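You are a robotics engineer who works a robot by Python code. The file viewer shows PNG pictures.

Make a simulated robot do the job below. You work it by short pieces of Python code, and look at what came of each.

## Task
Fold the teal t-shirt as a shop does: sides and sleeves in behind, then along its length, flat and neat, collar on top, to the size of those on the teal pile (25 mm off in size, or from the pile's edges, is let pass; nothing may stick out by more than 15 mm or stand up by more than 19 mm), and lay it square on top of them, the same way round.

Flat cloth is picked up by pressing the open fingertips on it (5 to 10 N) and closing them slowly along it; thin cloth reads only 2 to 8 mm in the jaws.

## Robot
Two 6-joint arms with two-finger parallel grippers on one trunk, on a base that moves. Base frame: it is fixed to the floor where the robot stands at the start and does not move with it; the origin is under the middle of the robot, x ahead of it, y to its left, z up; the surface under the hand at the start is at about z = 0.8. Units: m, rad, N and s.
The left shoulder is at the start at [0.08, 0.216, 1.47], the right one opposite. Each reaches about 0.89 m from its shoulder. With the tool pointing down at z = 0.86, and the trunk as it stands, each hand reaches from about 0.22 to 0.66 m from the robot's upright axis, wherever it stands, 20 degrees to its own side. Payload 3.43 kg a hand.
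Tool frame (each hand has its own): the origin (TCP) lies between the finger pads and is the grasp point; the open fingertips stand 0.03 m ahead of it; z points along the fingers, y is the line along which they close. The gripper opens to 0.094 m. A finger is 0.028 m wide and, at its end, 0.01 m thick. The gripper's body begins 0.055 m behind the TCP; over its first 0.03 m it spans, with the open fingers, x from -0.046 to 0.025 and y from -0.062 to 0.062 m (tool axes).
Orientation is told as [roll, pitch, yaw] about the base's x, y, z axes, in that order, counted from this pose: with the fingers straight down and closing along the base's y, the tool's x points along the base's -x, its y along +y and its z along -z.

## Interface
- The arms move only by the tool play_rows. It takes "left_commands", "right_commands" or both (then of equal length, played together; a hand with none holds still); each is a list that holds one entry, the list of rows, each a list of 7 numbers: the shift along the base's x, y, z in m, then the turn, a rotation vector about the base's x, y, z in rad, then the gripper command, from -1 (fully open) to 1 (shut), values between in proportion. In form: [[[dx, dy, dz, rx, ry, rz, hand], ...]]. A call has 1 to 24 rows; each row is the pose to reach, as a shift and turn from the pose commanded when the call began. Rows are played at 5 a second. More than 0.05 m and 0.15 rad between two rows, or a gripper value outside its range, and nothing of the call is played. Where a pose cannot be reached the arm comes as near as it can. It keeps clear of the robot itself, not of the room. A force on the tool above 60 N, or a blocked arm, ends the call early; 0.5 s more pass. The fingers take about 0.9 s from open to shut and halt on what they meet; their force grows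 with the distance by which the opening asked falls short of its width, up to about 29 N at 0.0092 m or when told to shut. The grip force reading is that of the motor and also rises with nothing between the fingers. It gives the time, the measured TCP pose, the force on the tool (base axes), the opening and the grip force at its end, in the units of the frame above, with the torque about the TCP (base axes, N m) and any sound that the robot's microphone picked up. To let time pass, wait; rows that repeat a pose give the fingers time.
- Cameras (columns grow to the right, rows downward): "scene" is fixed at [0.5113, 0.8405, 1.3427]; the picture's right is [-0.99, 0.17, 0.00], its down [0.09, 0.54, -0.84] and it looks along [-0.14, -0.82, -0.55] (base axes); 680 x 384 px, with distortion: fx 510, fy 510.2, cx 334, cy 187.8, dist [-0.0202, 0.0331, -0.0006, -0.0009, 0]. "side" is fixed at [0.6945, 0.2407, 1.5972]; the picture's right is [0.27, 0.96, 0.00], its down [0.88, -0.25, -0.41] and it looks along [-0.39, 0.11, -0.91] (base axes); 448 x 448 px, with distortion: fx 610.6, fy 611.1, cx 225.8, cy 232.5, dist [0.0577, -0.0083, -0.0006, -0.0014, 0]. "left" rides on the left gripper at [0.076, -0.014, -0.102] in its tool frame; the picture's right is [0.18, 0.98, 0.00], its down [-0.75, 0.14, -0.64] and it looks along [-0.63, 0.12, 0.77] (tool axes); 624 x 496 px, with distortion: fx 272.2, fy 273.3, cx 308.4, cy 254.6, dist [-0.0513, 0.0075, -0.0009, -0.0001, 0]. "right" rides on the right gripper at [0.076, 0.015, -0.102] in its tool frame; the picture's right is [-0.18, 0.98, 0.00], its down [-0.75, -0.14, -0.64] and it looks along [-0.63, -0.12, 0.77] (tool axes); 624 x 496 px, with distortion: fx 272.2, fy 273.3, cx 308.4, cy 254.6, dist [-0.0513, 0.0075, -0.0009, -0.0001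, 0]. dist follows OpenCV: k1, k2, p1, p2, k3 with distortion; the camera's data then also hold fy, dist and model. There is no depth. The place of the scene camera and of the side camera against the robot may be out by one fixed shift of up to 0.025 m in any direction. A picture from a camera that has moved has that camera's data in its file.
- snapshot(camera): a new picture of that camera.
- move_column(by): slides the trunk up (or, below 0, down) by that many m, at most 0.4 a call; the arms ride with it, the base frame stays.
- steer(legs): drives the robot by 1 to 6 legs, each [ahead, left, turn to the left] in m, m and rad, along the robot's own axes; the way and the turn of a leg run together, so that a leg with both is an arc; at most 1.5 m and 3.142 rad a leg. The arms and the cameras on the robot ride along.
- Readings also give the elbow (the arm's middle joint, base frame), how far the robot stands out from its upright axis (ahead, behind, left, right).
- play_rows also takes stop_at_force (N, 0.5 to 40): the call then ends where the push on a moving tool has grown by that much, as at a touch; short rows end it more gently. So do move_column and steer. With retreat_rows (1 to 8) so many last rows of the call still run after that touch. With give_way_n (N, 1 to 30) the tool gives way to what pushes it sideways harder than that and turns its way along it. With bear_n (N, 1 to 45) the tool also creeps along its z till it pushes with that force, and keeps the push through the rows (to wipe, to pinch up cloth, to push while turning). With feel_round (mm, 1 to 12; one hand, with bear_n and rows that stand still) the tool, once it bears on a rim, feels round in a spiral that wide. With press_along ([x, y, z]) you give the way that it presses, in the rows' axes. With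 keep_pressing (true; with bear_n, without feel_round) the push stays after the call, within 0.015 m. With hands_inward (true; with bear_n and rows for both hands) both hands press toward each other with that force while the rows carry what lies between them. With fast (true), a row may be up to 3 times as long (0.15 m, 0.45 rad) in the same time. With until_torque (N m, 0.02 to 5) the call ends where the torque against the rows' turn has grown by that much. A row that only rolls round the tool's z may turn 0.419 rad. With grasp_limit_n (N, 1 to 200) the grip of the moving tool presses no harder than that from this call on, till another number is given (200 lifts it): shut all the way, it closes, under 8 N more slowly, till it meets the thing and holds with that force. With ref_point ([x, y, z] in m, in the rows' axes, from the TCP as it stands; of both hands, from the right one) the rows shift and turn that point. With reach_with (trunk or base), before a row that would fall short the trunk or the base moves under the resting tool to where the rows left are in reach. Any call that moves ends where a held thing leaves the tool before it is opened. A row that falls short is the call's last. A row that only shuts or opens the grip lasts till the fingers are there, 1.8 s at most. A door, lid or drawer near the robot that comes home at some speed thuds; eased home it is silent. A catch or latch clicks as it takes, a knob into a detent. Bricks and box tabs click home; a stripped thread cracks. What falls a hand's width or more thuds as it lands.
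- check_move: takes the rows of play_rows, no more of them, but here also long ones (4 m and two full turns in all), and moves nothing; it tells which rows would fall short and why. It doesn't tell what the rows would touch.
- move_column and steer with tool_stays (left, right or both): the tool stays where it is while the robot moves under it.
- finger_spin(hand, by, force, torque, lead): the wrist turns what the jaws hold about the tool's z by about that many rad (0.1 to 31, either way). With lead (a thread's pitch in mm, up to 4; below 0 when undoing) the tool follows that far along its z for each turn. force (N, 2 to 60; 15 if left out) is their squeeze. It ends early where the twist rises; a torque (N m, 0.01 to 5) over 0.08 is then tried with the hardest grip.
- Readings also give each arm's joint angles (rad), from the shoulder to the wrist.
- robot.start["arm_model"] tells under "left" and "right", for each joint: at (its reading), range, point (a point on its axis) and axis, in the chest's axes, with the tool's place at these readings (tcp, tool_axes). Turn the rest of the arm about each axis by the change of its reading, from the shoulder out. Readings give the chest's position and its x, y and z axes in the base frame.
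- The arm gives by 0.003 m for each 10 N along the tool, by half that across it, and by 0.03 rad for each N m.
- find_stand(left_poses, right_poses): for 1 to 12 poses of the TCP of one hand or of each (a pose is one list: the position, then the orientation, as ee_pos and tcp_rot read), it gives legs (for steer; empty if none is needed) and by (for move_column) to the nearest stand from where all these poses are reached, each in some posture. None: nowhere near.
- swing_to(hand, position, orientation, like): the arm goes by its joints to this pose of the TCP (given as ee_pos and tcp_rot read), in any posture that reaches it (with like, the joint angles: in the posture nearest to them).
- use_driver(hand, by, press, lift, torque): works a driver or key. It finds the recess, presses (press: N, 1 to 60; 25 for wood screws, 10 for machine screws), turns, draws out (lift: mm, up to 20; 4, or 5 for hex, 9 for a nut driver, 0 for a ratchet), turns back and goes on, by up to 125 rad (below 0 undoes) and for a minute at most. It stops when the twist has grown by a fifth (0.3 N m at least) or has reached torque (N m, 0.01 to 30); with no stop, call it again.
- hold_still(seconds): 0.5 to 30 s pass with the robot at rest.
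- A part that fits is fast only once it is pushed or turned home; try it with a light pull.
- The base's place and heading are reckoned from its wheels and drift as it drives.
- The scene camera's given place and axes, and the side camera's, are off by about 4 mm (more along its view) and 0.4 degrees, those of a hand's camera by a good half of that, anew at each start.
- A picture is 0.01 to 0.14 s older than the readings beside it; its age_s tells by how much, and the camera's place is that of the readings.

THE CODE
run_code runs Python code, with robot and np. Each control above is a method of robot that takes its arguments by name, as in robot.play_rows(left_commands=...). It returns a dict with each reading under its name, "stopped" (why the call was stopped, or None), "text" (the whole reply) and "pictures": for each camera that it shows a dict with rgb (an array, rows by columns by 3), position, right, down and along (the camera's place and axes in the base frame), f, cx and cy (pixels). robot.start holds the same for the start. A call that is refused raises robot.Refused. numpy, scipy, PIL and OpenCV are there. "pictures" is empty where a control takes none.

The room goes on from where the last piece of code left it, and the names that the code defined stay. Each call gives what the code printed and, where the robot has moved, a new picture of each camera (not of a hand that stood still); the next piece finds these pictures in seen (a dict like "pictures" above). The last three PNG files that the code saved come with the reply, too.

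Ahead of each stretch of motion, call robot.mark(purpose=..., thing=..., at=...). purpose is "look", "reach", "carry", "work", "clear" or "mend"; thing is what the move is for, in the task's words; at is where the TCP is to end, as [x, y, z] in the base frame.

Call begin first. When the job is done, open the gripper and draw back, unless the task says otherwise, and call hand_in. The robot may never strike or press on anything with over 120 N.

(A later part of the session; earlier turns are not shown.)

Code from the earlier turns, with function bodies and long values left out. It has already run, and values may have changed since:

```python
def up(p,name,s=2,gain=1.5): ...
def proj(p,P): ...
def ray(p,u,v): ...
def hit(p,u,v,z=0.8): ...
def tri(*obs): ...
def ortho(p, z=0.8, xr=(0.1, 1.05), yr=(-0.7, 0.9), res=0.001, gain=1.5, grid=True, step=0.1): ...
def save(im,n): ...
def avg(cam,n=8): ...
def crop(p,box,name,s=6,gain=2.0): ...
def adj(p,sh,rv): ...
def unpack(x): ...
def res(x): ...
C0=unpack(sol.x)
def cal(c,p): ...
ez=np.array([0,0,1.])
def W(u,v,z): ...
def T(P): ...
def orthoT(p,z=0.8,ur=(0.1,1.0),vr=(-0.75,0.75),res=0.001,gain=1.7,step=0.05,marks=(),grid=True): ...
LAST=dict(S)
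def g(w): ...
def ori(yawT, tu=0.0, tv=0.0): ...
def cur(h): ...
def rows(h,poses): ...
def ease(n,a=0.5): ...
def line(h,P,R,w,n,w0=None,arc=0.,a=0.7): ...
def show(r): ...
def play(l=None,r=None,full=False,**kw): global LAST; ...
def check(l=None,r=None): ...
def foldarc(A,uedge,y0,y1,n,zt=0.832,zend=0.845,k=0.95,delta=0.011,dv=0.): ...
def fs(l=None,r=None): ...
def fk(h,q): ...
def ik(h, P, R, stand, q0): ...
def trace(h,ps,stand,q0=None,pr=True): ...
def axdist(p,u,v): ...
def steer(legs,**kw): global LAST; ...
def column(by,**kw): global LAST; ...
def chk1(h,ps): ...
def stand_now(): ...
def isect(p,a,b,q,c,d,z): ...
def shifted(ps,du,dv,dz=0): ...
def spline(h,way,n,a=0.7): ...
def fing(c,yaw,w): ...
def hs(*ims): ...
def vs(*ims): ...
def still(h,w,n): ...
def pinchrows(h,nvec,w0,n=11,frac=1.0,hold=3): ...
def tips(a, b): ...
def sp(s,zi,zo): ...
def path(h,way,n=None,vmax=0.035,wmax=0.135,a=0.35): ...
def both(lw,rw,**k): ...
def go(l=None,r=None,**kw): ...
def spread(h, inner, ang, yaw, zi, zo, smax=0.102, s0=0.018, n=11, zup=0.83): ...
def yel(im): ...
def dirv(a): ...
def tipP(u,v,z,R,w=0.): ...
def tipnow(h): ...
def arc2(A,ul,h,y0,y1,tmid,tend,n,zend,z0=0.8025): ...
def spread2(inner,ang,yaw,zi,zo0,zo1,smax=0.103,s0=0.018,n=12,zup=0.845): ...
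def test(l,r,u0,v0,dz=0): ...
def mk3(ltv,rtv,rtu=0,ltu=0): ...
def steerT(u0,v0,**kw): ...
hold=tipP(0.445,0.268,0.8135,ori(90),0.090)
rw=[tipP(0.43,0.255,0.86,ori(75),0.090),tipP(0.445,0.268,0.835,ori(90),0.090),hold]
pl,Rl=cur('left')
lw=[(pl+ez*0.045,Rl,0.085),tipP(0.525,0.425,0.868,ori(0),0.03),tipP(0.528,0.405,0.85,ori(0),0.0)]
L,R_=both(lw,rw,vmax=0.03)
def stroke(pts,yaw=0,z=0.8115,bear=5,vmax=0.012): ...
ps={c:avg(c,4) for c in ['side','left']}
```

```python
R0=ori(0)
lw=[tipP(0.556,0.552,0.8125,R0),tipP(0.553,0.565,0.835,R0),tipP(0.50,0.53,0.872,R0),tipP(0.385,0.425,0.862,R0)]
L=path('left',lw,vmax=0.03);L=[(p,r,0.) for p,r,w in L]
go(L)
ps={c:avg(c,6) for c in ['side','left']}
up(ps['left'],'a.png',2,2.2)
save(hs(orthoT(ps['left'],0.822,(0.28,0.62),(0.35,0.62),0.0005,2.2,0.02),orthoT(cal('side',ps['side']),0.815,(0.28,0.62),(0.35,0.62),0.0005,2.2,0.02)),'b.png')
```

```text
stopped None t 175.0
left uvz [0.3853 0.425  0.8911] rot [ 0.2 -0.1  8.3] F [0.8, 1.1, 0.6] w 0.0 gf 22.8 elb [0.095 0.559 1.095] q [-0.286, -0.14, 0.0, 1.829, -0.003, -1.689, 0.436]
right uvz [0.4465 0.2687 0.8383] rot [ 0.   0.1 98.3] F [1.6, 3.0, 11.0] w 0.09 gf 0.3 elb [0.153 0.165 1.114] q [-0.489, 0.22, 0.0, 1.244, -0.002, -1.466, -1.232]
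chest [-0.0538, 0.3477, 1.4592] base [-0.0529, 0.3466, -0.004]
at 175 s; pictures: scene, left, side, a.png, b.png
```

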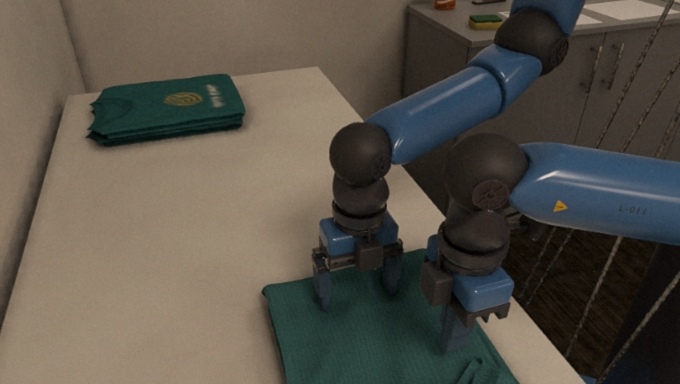

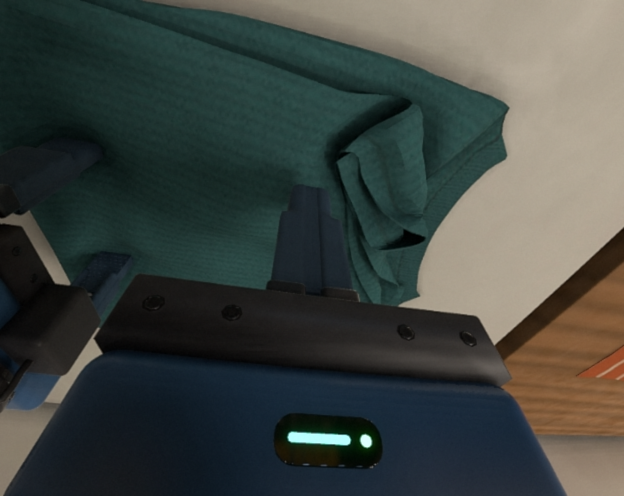

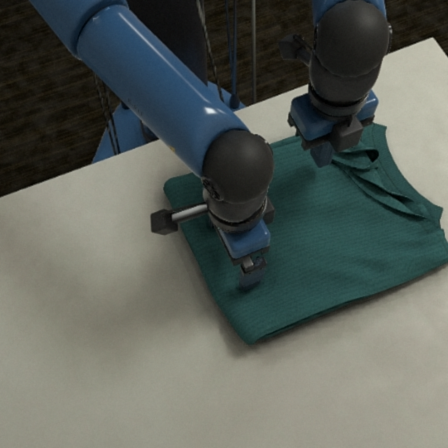

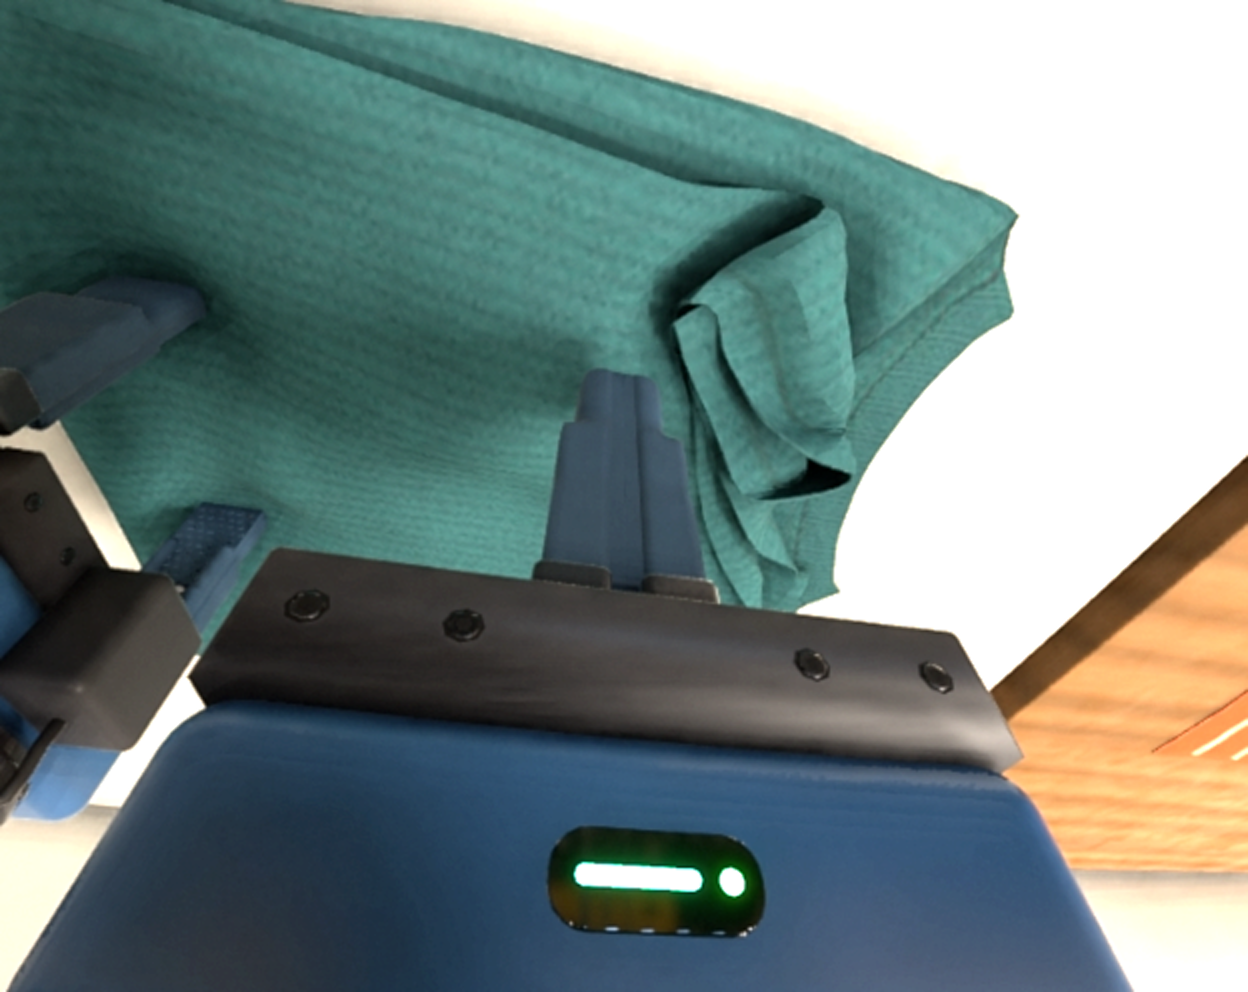

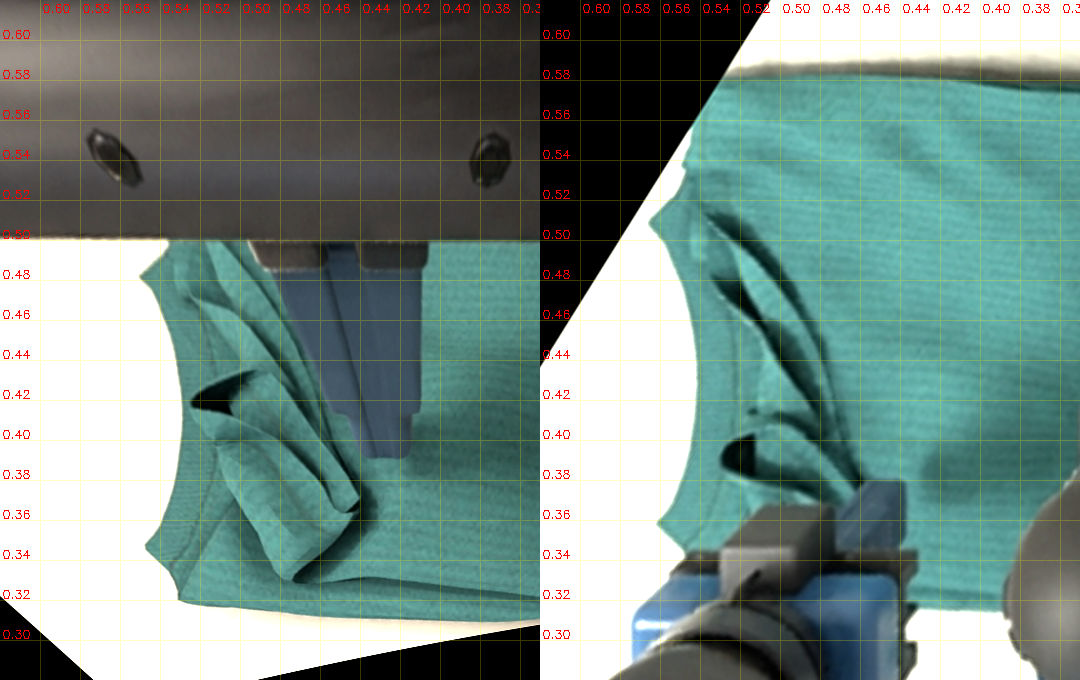

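```python
robot.mark(purpose='work',thing='teal t-shirt: smooth the near hem corner flat',at=[float(x) for x in W(0.336,0.55,0.841)])
stroke([(0.382,0.424),(0.364,0.475),(0.336,0.55)],yaw=12,z=0.8135)
ps={c:avg(c,4) for c in ['side','left']}
up(ps['left'],'a.png',2,2.2)
crop(ps['side'],(270,100,448,320),'b.png',5,2.2)
```

```text
stopped None t 176.2
left uvz [0.3826 0.4244 0.8433] rot [-0.2  0.1 19.9] F [0.4, 0.8, 3.6] w 0.0 gf 22.5 elb [0.096 0.558 1.095] q [-0.288, -0.136, 0.0, 1.676, 0.003, -1.539, 0.641]
right uvz [0.4465 0.2687 0.8385] rot [ 0.   0.1 98.3] F [2.2, 3.4, 10.0] w 0.09 gf 0.2 elb [0.153 0.165 1.114] q [-0.489, 0.22, 0.0, 1.244, -0.002, -1.466, -1.232]
chest [-0.0538, 0.3477, 1.4592] base [-0.0529, 0.3466, -0.004]
stopped None t 179.3
left uvz [0.3362 0.5496 0.8389] rot [ 0.  -0.2 20.3] F [1.5, -1.6, 2.3] w 0.0 gf 23.3 elb [0.022 0.554 1.105] q [0.131, -0.339, 0.0, 1.833, 0.0, -1.492, 0.229]
right uvz [0.4464 0.2688 0.8384] rot [ 0.   0.1 98.3] F [3.4, 3.4, 10.3] w 0.09 gf 0.0 elb [0.153 0.165 1.114] q [-0.489, 0.22, 0.0, 1.246, -0.002, -1.466, -1.232]
chest [-0.0537, 0.3477, 1.4591] base [-0.0529, 0.3466, -0.004]
at 179 s; pictures: scene, left, side, a.png, b.png
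```

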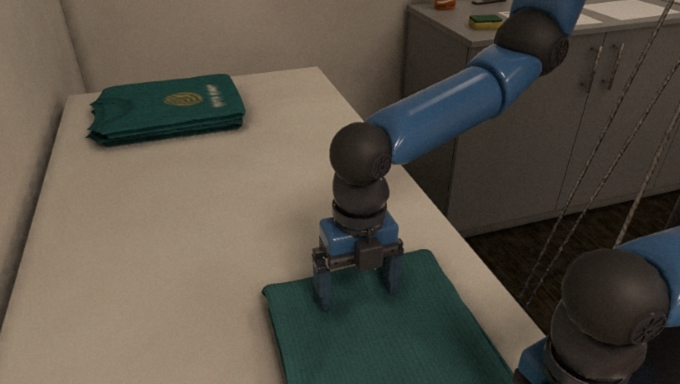

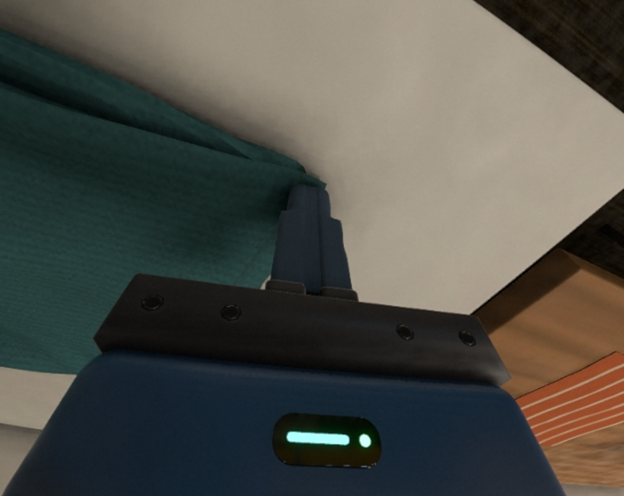

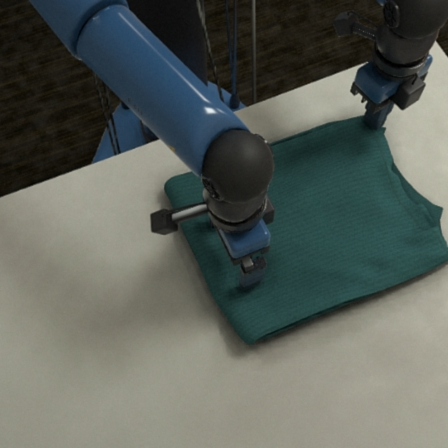

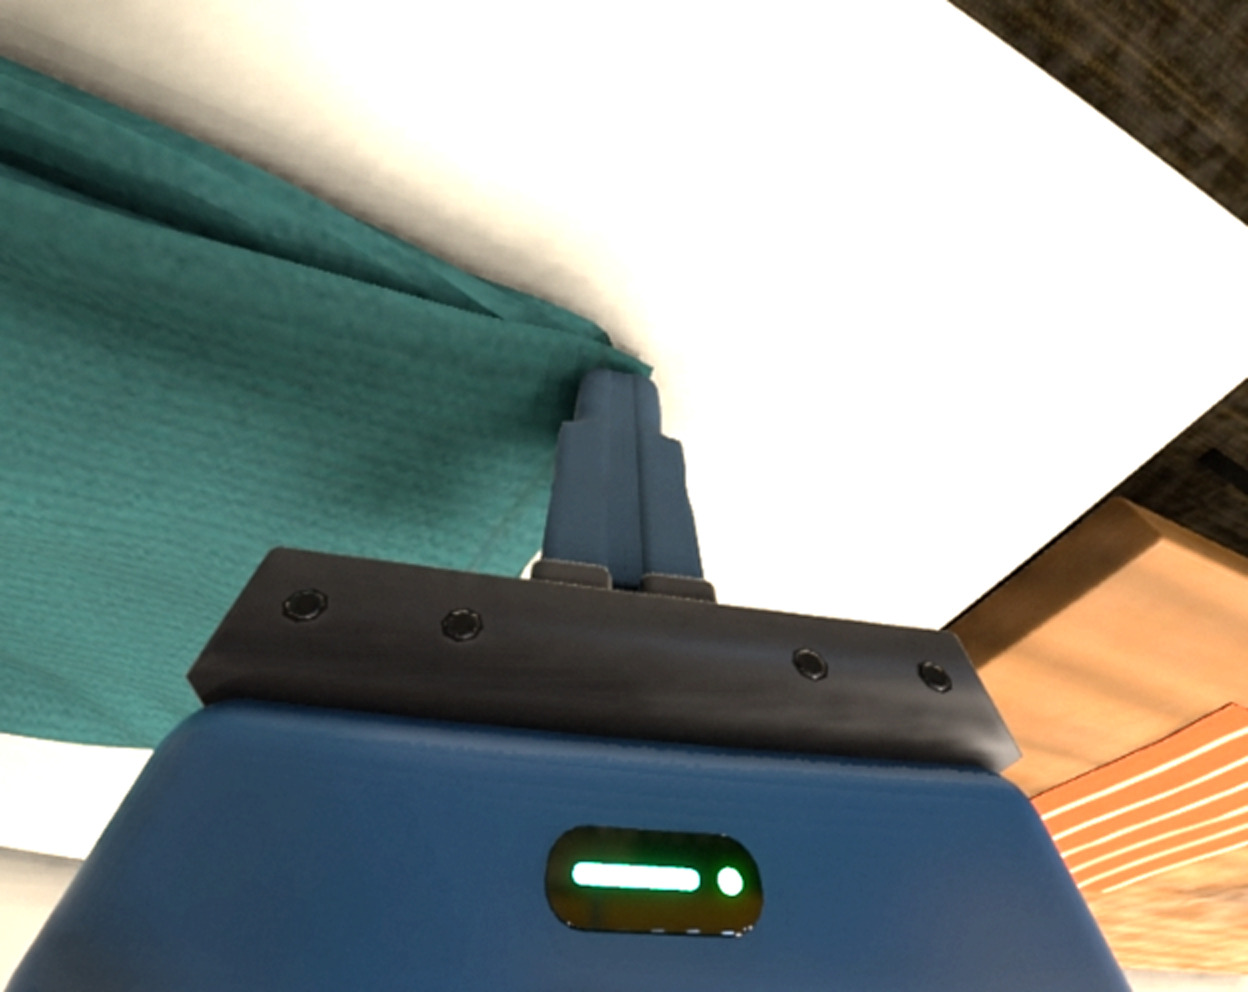

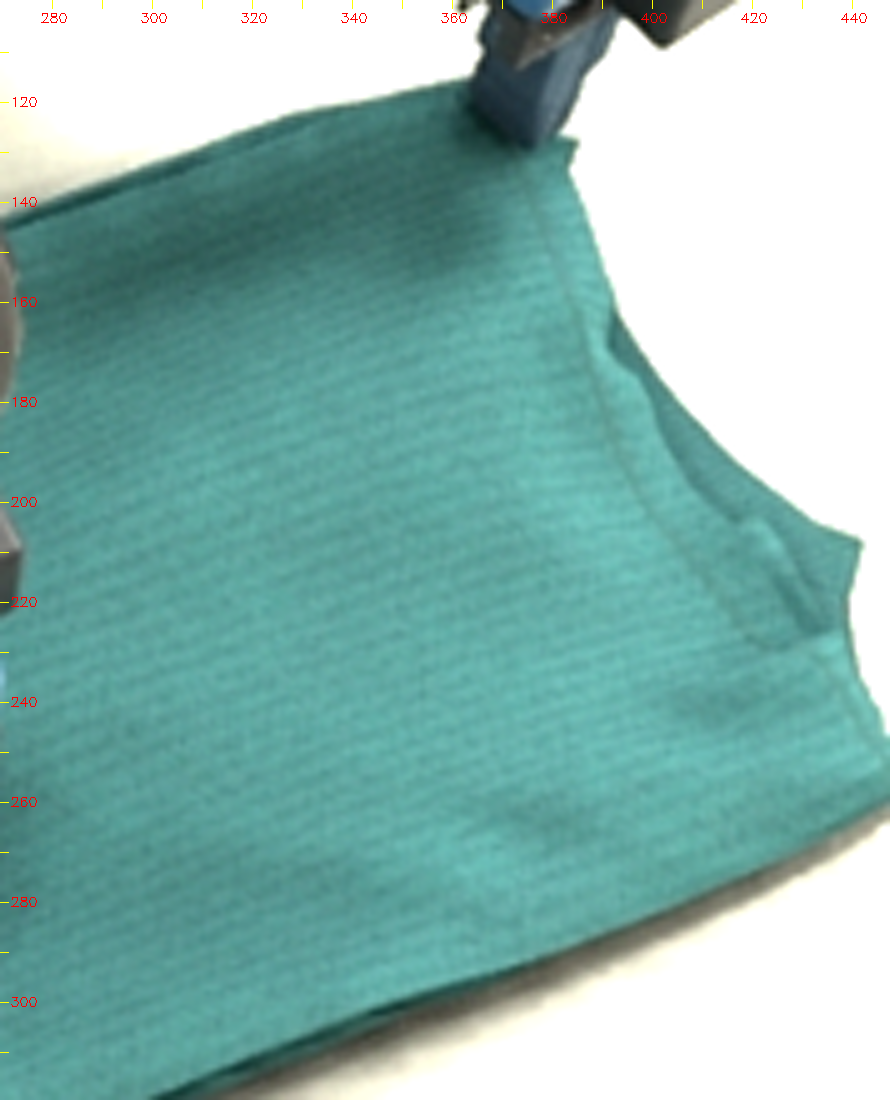

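```python
ps={c:avg(c,8) for c in ['scene','side','right']}
ur,vr=(0.27,0.62),(0.17,0.33)
save(hs(orthoT(cal('side',ps['side']),0.81,ur,vr,0.0005,2.0,0.02),orthoT(cal('scene',ps['scene']),0.82,ur,vr,0.0005,2.2,0.02),orthoT(ps['right'],0.815,ur,vr,0.0005,3.0,0.02)),'a.png')
crop(C0['scene'],(75,60,260,155),'b.png',7,2.2)
crop(ps['scene'],(250,235,470,384),'c.png',6,2.2)
```

```text
at 179 s; pictures: a.png, b.png, c.png
```

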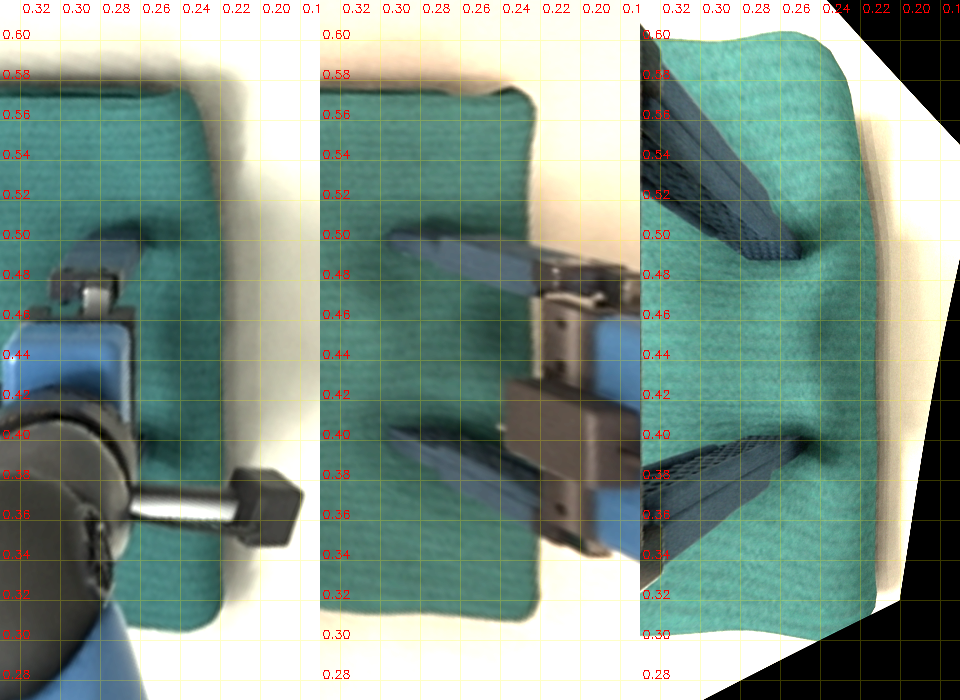

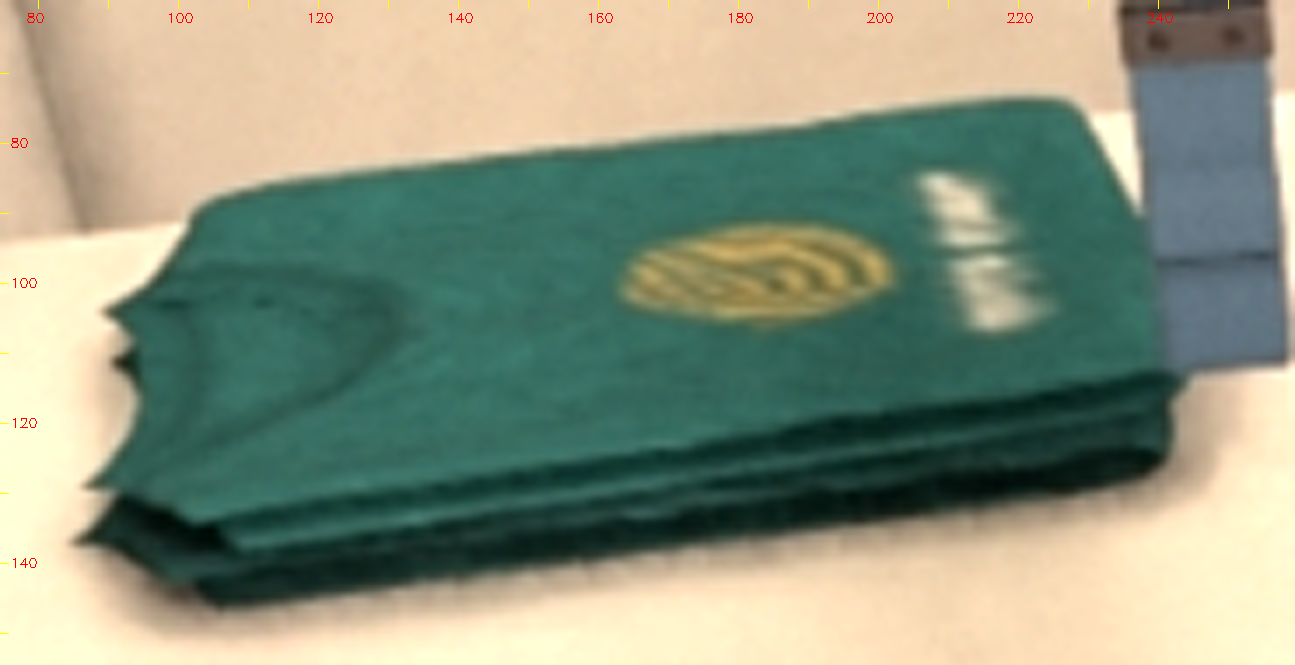

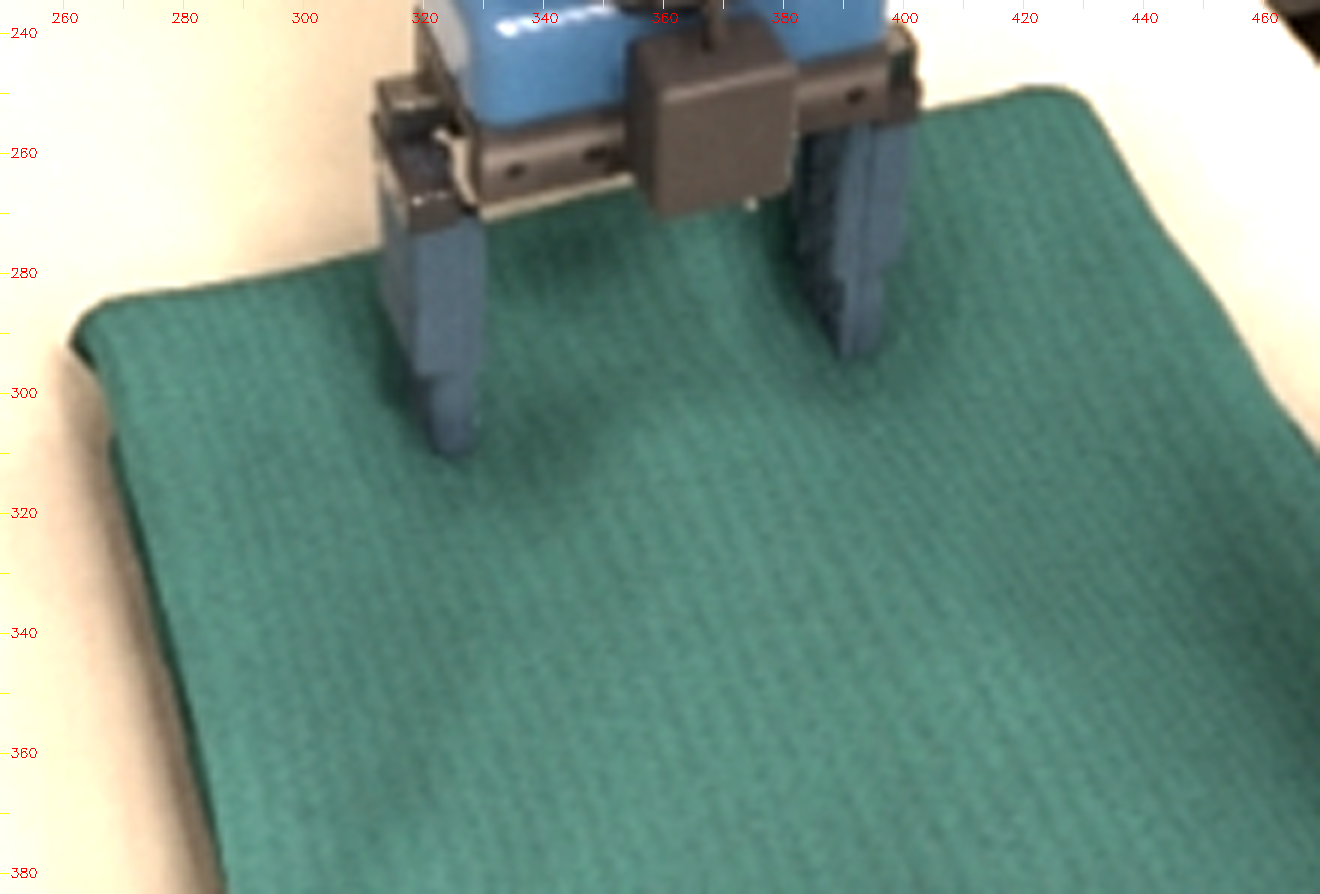

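```python
sn=stand_now()
apexR,apexL=0.216,0.222;uR,uL=0.348,0.538
def gp(u,apex,s,zo,zi=0.8105,dz=0.): 
    vi=apex+0.038;return tips((u,vi-s,zo+dz),(u,vi,zi+dz))
def pair(c,psi,phi,inp=0.,half=0.095,phiL=None,inpL=None):
    # c: centre between fingertips; psi: yaw; phi: tilt toward chest side; inp: in-plane tilt toward left hand
    a=np.radians(psi);d=np.array([np.cos(a),np.sin(a)]);n=np.array([np.sin(a),-np.cos(a)]);out=[]
    for s,ph,ip in((1,phi if phiL is None else phiL,inp if inpL is None else inpL),(-1,phi,inp)):
        t=ph*n+ip*d;q=np.array(c[:2])+s*half*d
        out.append(tipP(q[0],q[1],c[2],ori(psi,t[0],t[1])))
    return out
lift=[pair((0.452,0.272,0.90),4,-3,2),pair((0.50,0.31,0.99),35,6,8),pair((0.56,0.34,1.08),65,26,8),pair((0.62,0.35,1.17),86,43,2),pair((0.66,0.35,1.215),90,48)]
gl=[gp(uL,apexL,0.052,0.8025,dz=0.04),gp(uL,apexL,0.052,0.8025),gp(uL,apexL,0.018,0.8105)]
gr=[gp(uR,apexR,0.052,0.8025,dz=0.04),gp(uR,apexR,0.052,0.8025),gp(uR,apexR,0.018,0.8105)]
for v0 in (0.352,0.31,0.27):
    test(gl+[p[0] for p in lift],gr+[p[1] for p in lift],sn[0],v0)
```

```text
-0.0037431071910555068 0.352 left hand would fall short: row 2 (row 2: the arm is stretched; short by 0.026 m and 0.0 rad; another posture of the arm reaches the last pose; with reach_with the robot looks for a place from which the rows are in reach)
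-0.0037431071910555068 0.31 every row is in reach
-0.0037431071910555068 0.27 every row is in reach
at 179 s; pictures: scene, side
```

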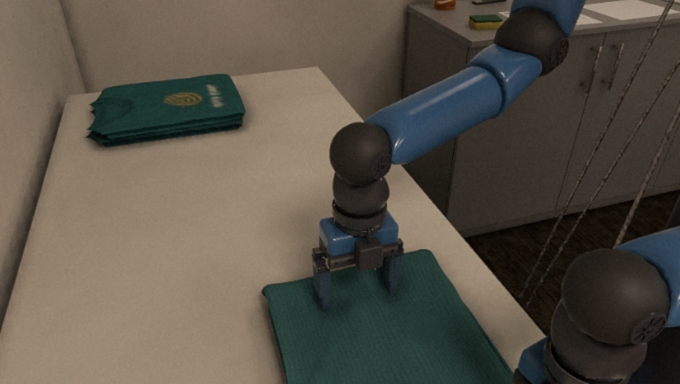

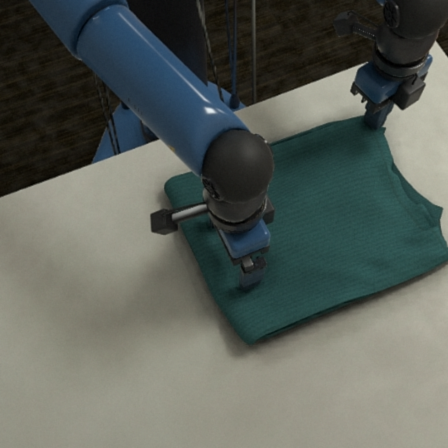

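```python
def land(vc,phis):
    P=[(0.72,1.215),(0.875,1.19),(0.835,1.15),(0.76,1.10),(0.66,1.02),(0.57,0.92),(0.512,0.848)]
    return [pair((u,vc,z),90,ph) for (u,z),ph in zip(P,phis)]
for phis in ([48,55,53,50,48,48,50],[48,50,48,45,42,40,40]):
  la=land(-0.477,phis)
  for (u0,v0,dz) in ((0.05,-0.30,0),(0.05,-0.32,0),(0.05,-0.32,-0.08)):
    test([p[0] for p in la],[p[1] for p in la],u0,v0,dz)
```

```text
0.05 -0.3 every row is in reach
0.05 -0.32 every row is in reach
0.05 -0.32 every row is in reach
0.05 -0.3 every row is in reach
0.05 -0.32 every row is in reach
0.05 -0.32 every row is in reach
at 179 s; pictures: scene, side
```

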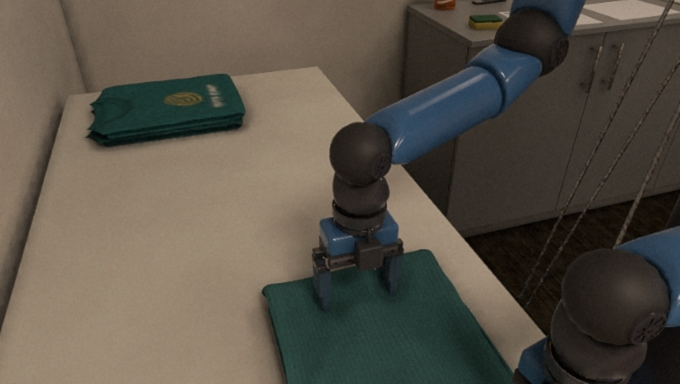

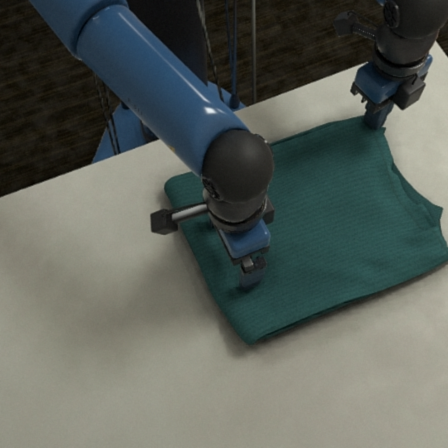

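```python
dv=sn[1]-0.29
hl=gp(uL,apexL,0.052,0.8025,dz=0.055);hr=gp(uR,apexR,0.052,0.8025,dz=0.055)
hl2=(hl[0]+W(0,dv,0),hl[1],hl[2]);hr2=(hr[0]+W(0,dv,0),hr[1],hr[2])
pl,Rl=cur('left');pr,Rr=cur('right')
lw=[(pl+W(0,0.004,0.035),Rl,0.0),tipP(0.45,0.49,0.885,ori(5,0,2),0.02),tipP(0.53,0.39,0.88,ori(0,0,6),0.04),hl2]
rw=[(pr+ez*0.035,Rr,0.09),tipP(0.39,0.27,0.875,ori(45,0,3),0.065),hr2]
L,R_=both(lw,rw,vmax=0.035)
print(len(L));check(L,R_)
```

```text
16
every row is in reach
at 179 s; pictures: scene, side
```

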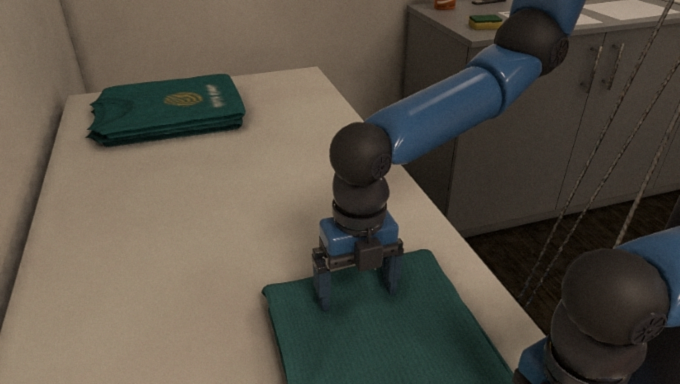

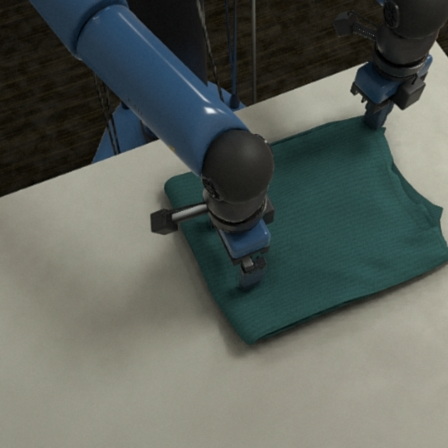

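```python
robot.mark(purpose='reach',thing='teal t-shirt: grip the fold end to turn it over',at=[float(x) for x in gl[1][0]])
if go(L,R_):
    steerT(sn[0],0.288)
print(stand_now(),tipnow('left'),tipnow('right'))
ps={c:avg(c,8) for c in ['scene','side','right','left']}
save(orthoT(cal('side',ps['side']),0.812,(0.27,0.62),(0.17,0.60),0.0005,2.0,0.02),'a.png')
ur,vr=(0.27,0.62),(0.17,0.33)
save(hs(orthoT(ps['left'],0.813,ur,vr,0.0005,2.2,0.02),orthoT(ps['right'],0.813,ur,vr,0.0005,3.0,0.02)),'b.png')
save(np.clip(hs(ps['left']['rgb']*2.0,ps['right']['rgb']*2.6),0,255).astype(np.uint8),'c.png')
```

```text
stopped None t 183.7
left uvz [0.5378 0.2916 0.8904] rot [8.6 0.1 8.3] F [1.5, 0.8, 1.6] w 0.042 gf 0.0 elb [0.279 0.437 1.16 ] q [-0.449, 0.503, 0.0, 0.976, -0.124, -1.566, 0.604]
right uvz [0.3475 0.2845 0.8872] rot [8.6 0.  8. ] F [1.2, -1.7, -2.0] w 0.042 gf 0.1 elb [0.052 0.13  1.095] q [-0.546, -0.077, 0.0, 1.749, 0.138, -1.611, 0.41]
chest [-0.0526, 0.3476, 1.4591] base [-0.0529, 0.3466, -0.004]
stopped None t 185.3
left uvz [0.5373 0.2246 0.8904] rot [9.1 0.2 8.1] F [-0.4, 0.7, 1.5] w 0.042 gf 0.0 elb [0.28  0.373 1.161] q [-0.45, 0.508, 0.0, 0.967, -0.126, -1.566, 0.606]
right uvz [0.3469 0.2184 0.8869] rot [8.8 0.  7.9] F [0.4, -0.5, -0.6] w 0.042 gf 0.1 elb [0.052 0.067 1.095] q [-0.546, -0.077, 0.0, 1.749, 0.138, -1.613, 0.41]
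chest [-0.0435, 0.2809, 1.4591] base [-0.0448, 0.283, -0.006]
(np.float64(-0.0031396219398069133), np.float64(0.28423089693781545), np.float64(-8.284591559026165), np.float64(1.4591)) [0.53716394 0.22937741 0.86077865] [0.34688192 0.22302593 0.85725504]
at 185 s; pictures: scene, right, left, side, a.png, b.png, c.png
```

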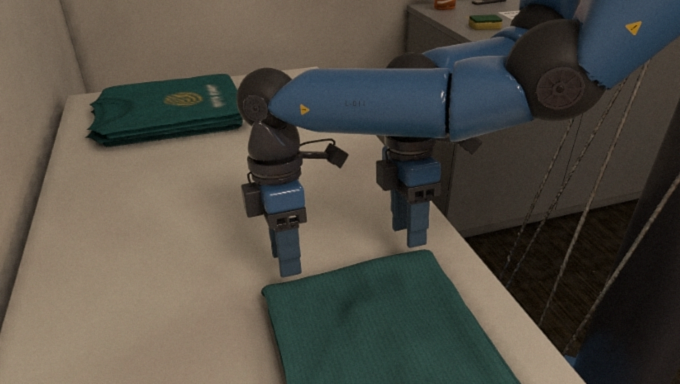

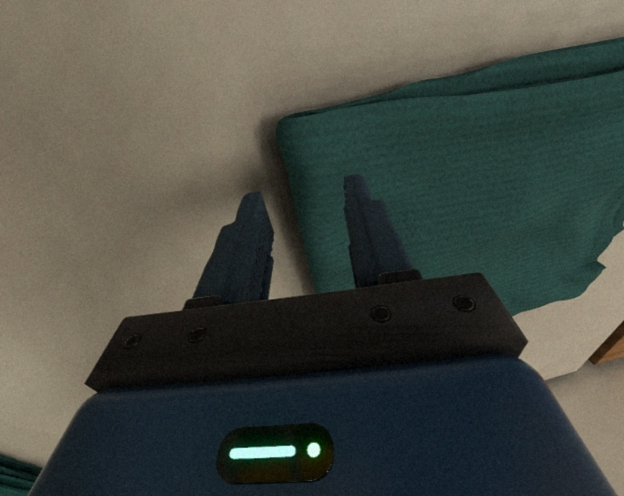

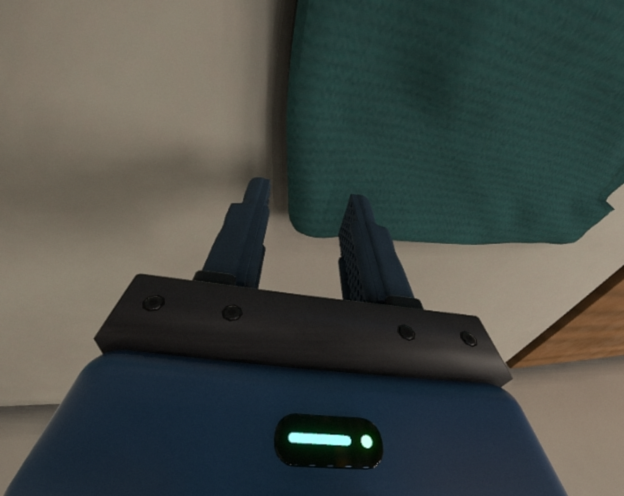

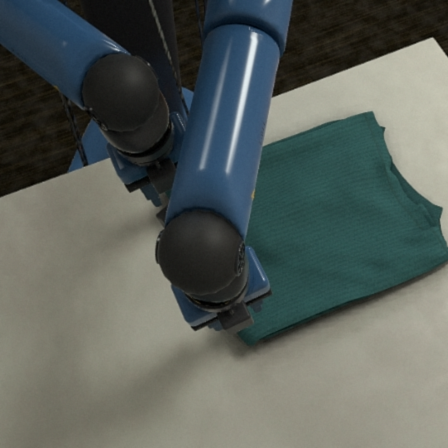

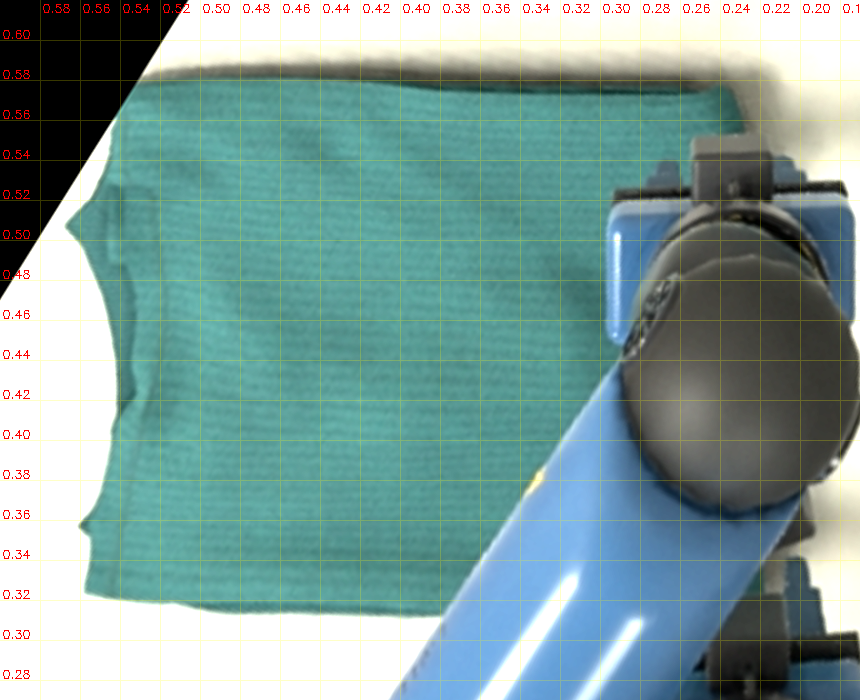

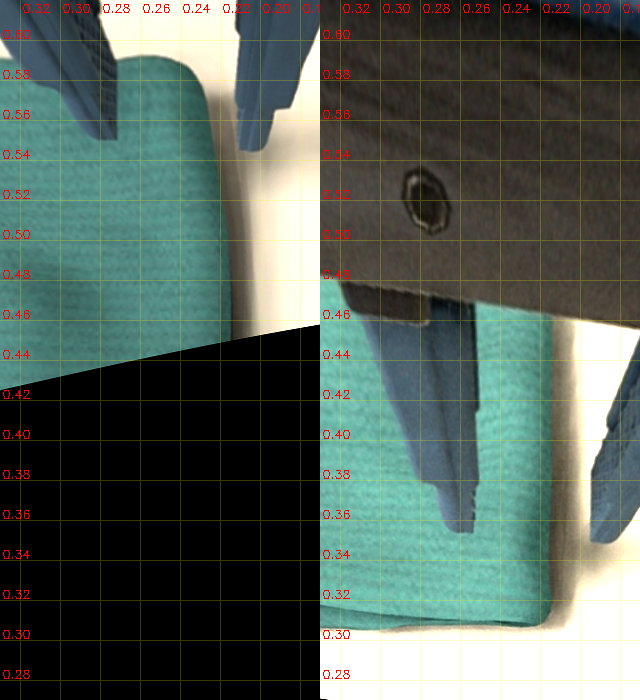

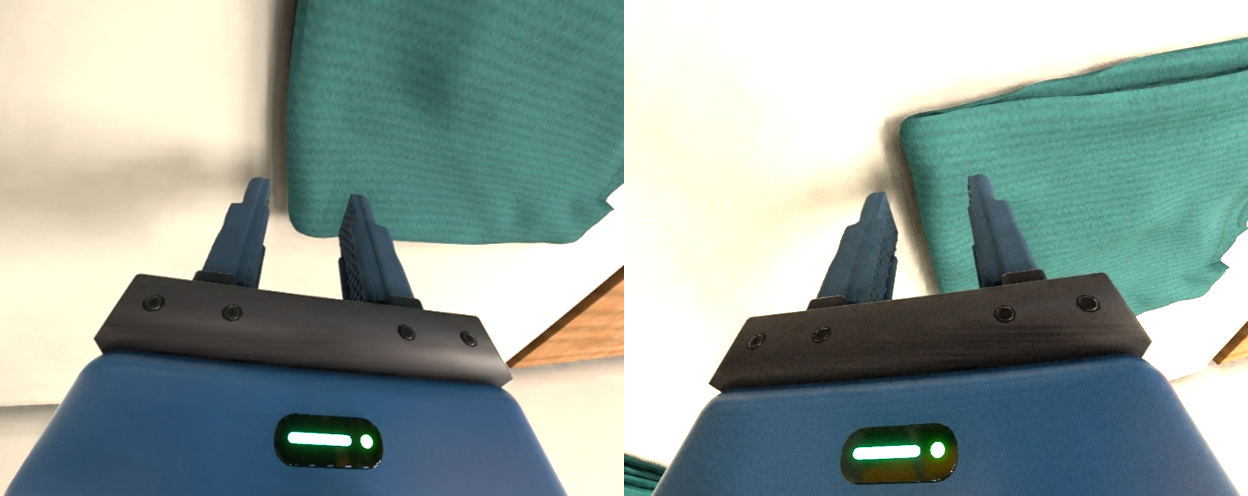

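```python
apexR,apexL=0.215,0.2225
ZL=(0.8110,0.8035,0.8120);ZR=(0.8085,0.8015,0.8095)
dl=gp(uL,apexL,0.052,ZL[1],ZL[0]);dr=gp(uR,apexR,0.052,ZR[1],ZR[0])
L,R_=both([(dl[0]+ez*0.02,dl[1],dl[2]),dl],[(dr[0]+ez*0.02,dr[1],dr[2]),dr],vmax=0.016)
go(L+[L[-1]],R_+[R_[-1]])
print(cur('left')[0]-dl[0],cur('right')[0]-dr[0],LAST['left_mean force'],LAST['right_mean force'])
ps={c:avg(c,4) for c in ['right','left']}
save(np.clip(hs(ps['left']['rgb']*2.0,ps['right']['rgb']*2.6),0,255).astype(np.uint8),'c.png')
```

```text
stopped None t 187.0
left uvz [0.5378 0.2333 0.8378] rot [ 8.1 -0.2  8.1] F [-0.2, -0.1, 4.1] w 0.042 gf 0.2 elb [0.295 0.366 1.173] q [-0.438, 0.564, 0.0, 0.7, -0.122, -1.34, 0.62]
right uvz [0.3482 0.2263 0.836 ] rot [ 7.5 -0.2  8.5] F [0.1, 0.8, 0.3] w 0.042 gf 0.0 elb [0.06  0.071 1.096] q [-0.569, -0.052, 0.0, 1.562, 0.119, -1.456, 0.403]
chest [-0.0446, 0.286, 1.4592] base [-0.0449, 0.2831, -0.006]
[-0.00062337  0.0030636   0.00085725] [-0.00027773  0.0033111   0.00126818] [0.77, -0.31, 1.98] [3.97, 3.14, 5.83]
at 187 s; pictures: scene, right, left, side, c.png
```

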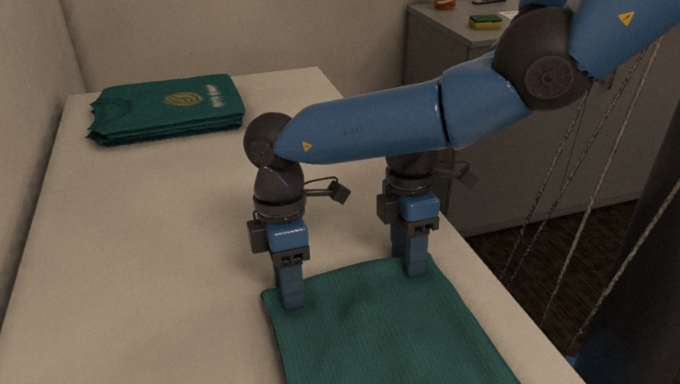

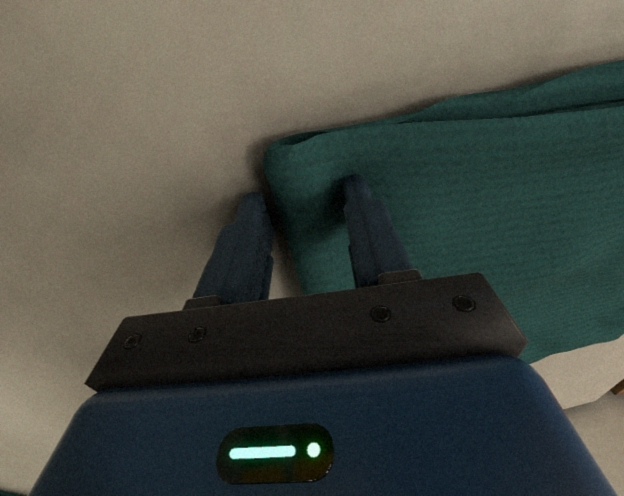

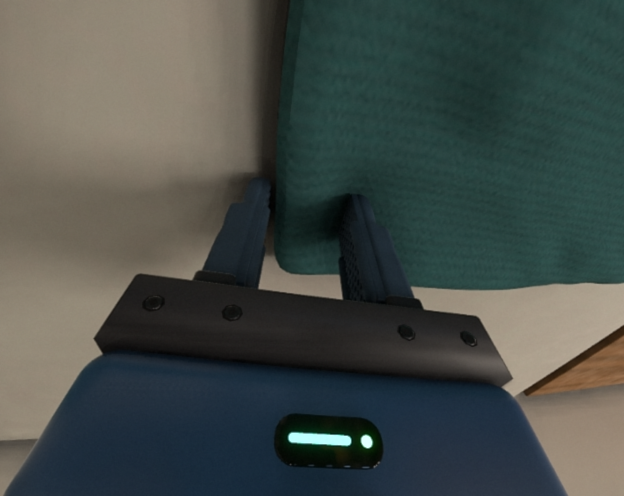

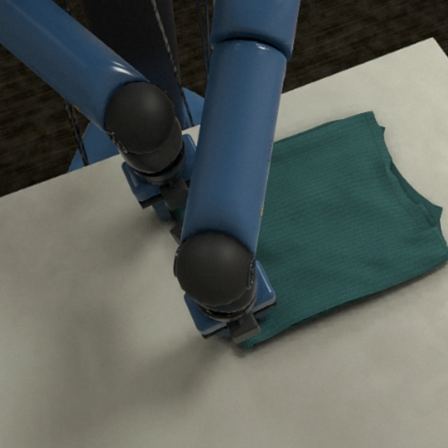

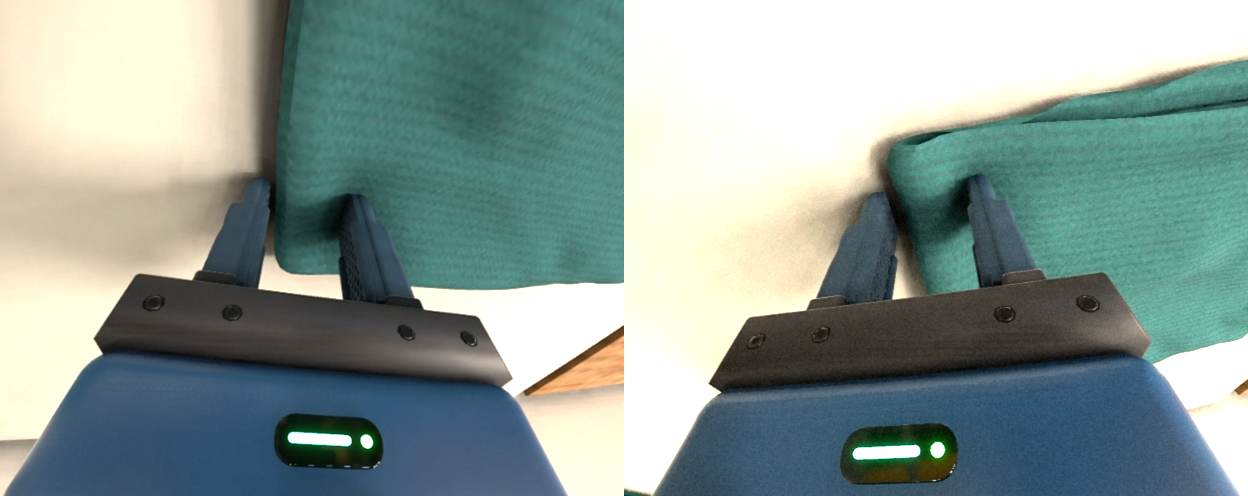

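```python
def scoop(h,u,apex,Z,d0,n=9,s0=0.052,s1=0.0175,extra=-0.0006):
    off=cur(h)[0]-d0[0];off=off+ez*extra;out=[]
    def P(s):
        f=np.clip((0.042-s)/(0.042-s1),0,1);p,R,w=gp(u,apex,s,Z[1]+(Z[2]-Z[1])*f,Z[0]);return p+off,R,w
    ds=(s0-s1)/n
    for i in range(1,n+1):
        p,R,_=P(s0-ds*(i-0.7));out.append((p,R,P(s0-ds*i)[2]))
    p,R,_=P(s1);out+=[(p,R,0.002)]+[(p,R,0.)]*3
    return out
L=scoop('left',uL,apexL,ZL,dl);R_=scoop('right',uR,apexR,ZR,dr)
go(L,R_)
ps={c:avg(c,4) for c in ['right','left','scene']}
crop(ps['left'],(220,60,420,280),'a.png',5,2.2);crop(ps['right'],(200,100,400,300),'b.png',5,2.8)
crop(ps['scene'],(240,220,470,340),'c.png',6,2.2)
```

```text
stopped None t 190.1
left uvz [0.5382 0.2559 0.8441] rot [-3.5  0.   8.3] F [0.3, 0.6, 7.8] w 0.0079 gf 19.4 elb [0.267 0.408 1.142] q [-0.326, 0.412, 0.0, 0.977, 0.056, -1.363, 0.468]
right uvz [0.3478 0.2495 0.8404] rot [-3.2  0.   8.1] F [-1.4, -0.9, 1.6] w 0.0077 gf 20.4 elb [0.084 0.09  1.098] q [-0.723, 0.028, 0.0, 1.491, -0.047, -1.55, 0.578]
chest [-0.0453, 0.2857, 1.4592] base [-0.0449, 0.2831, -0.006]
at 190 s; pictures: scene, right, left, side, a.png, b.png, c.png
```

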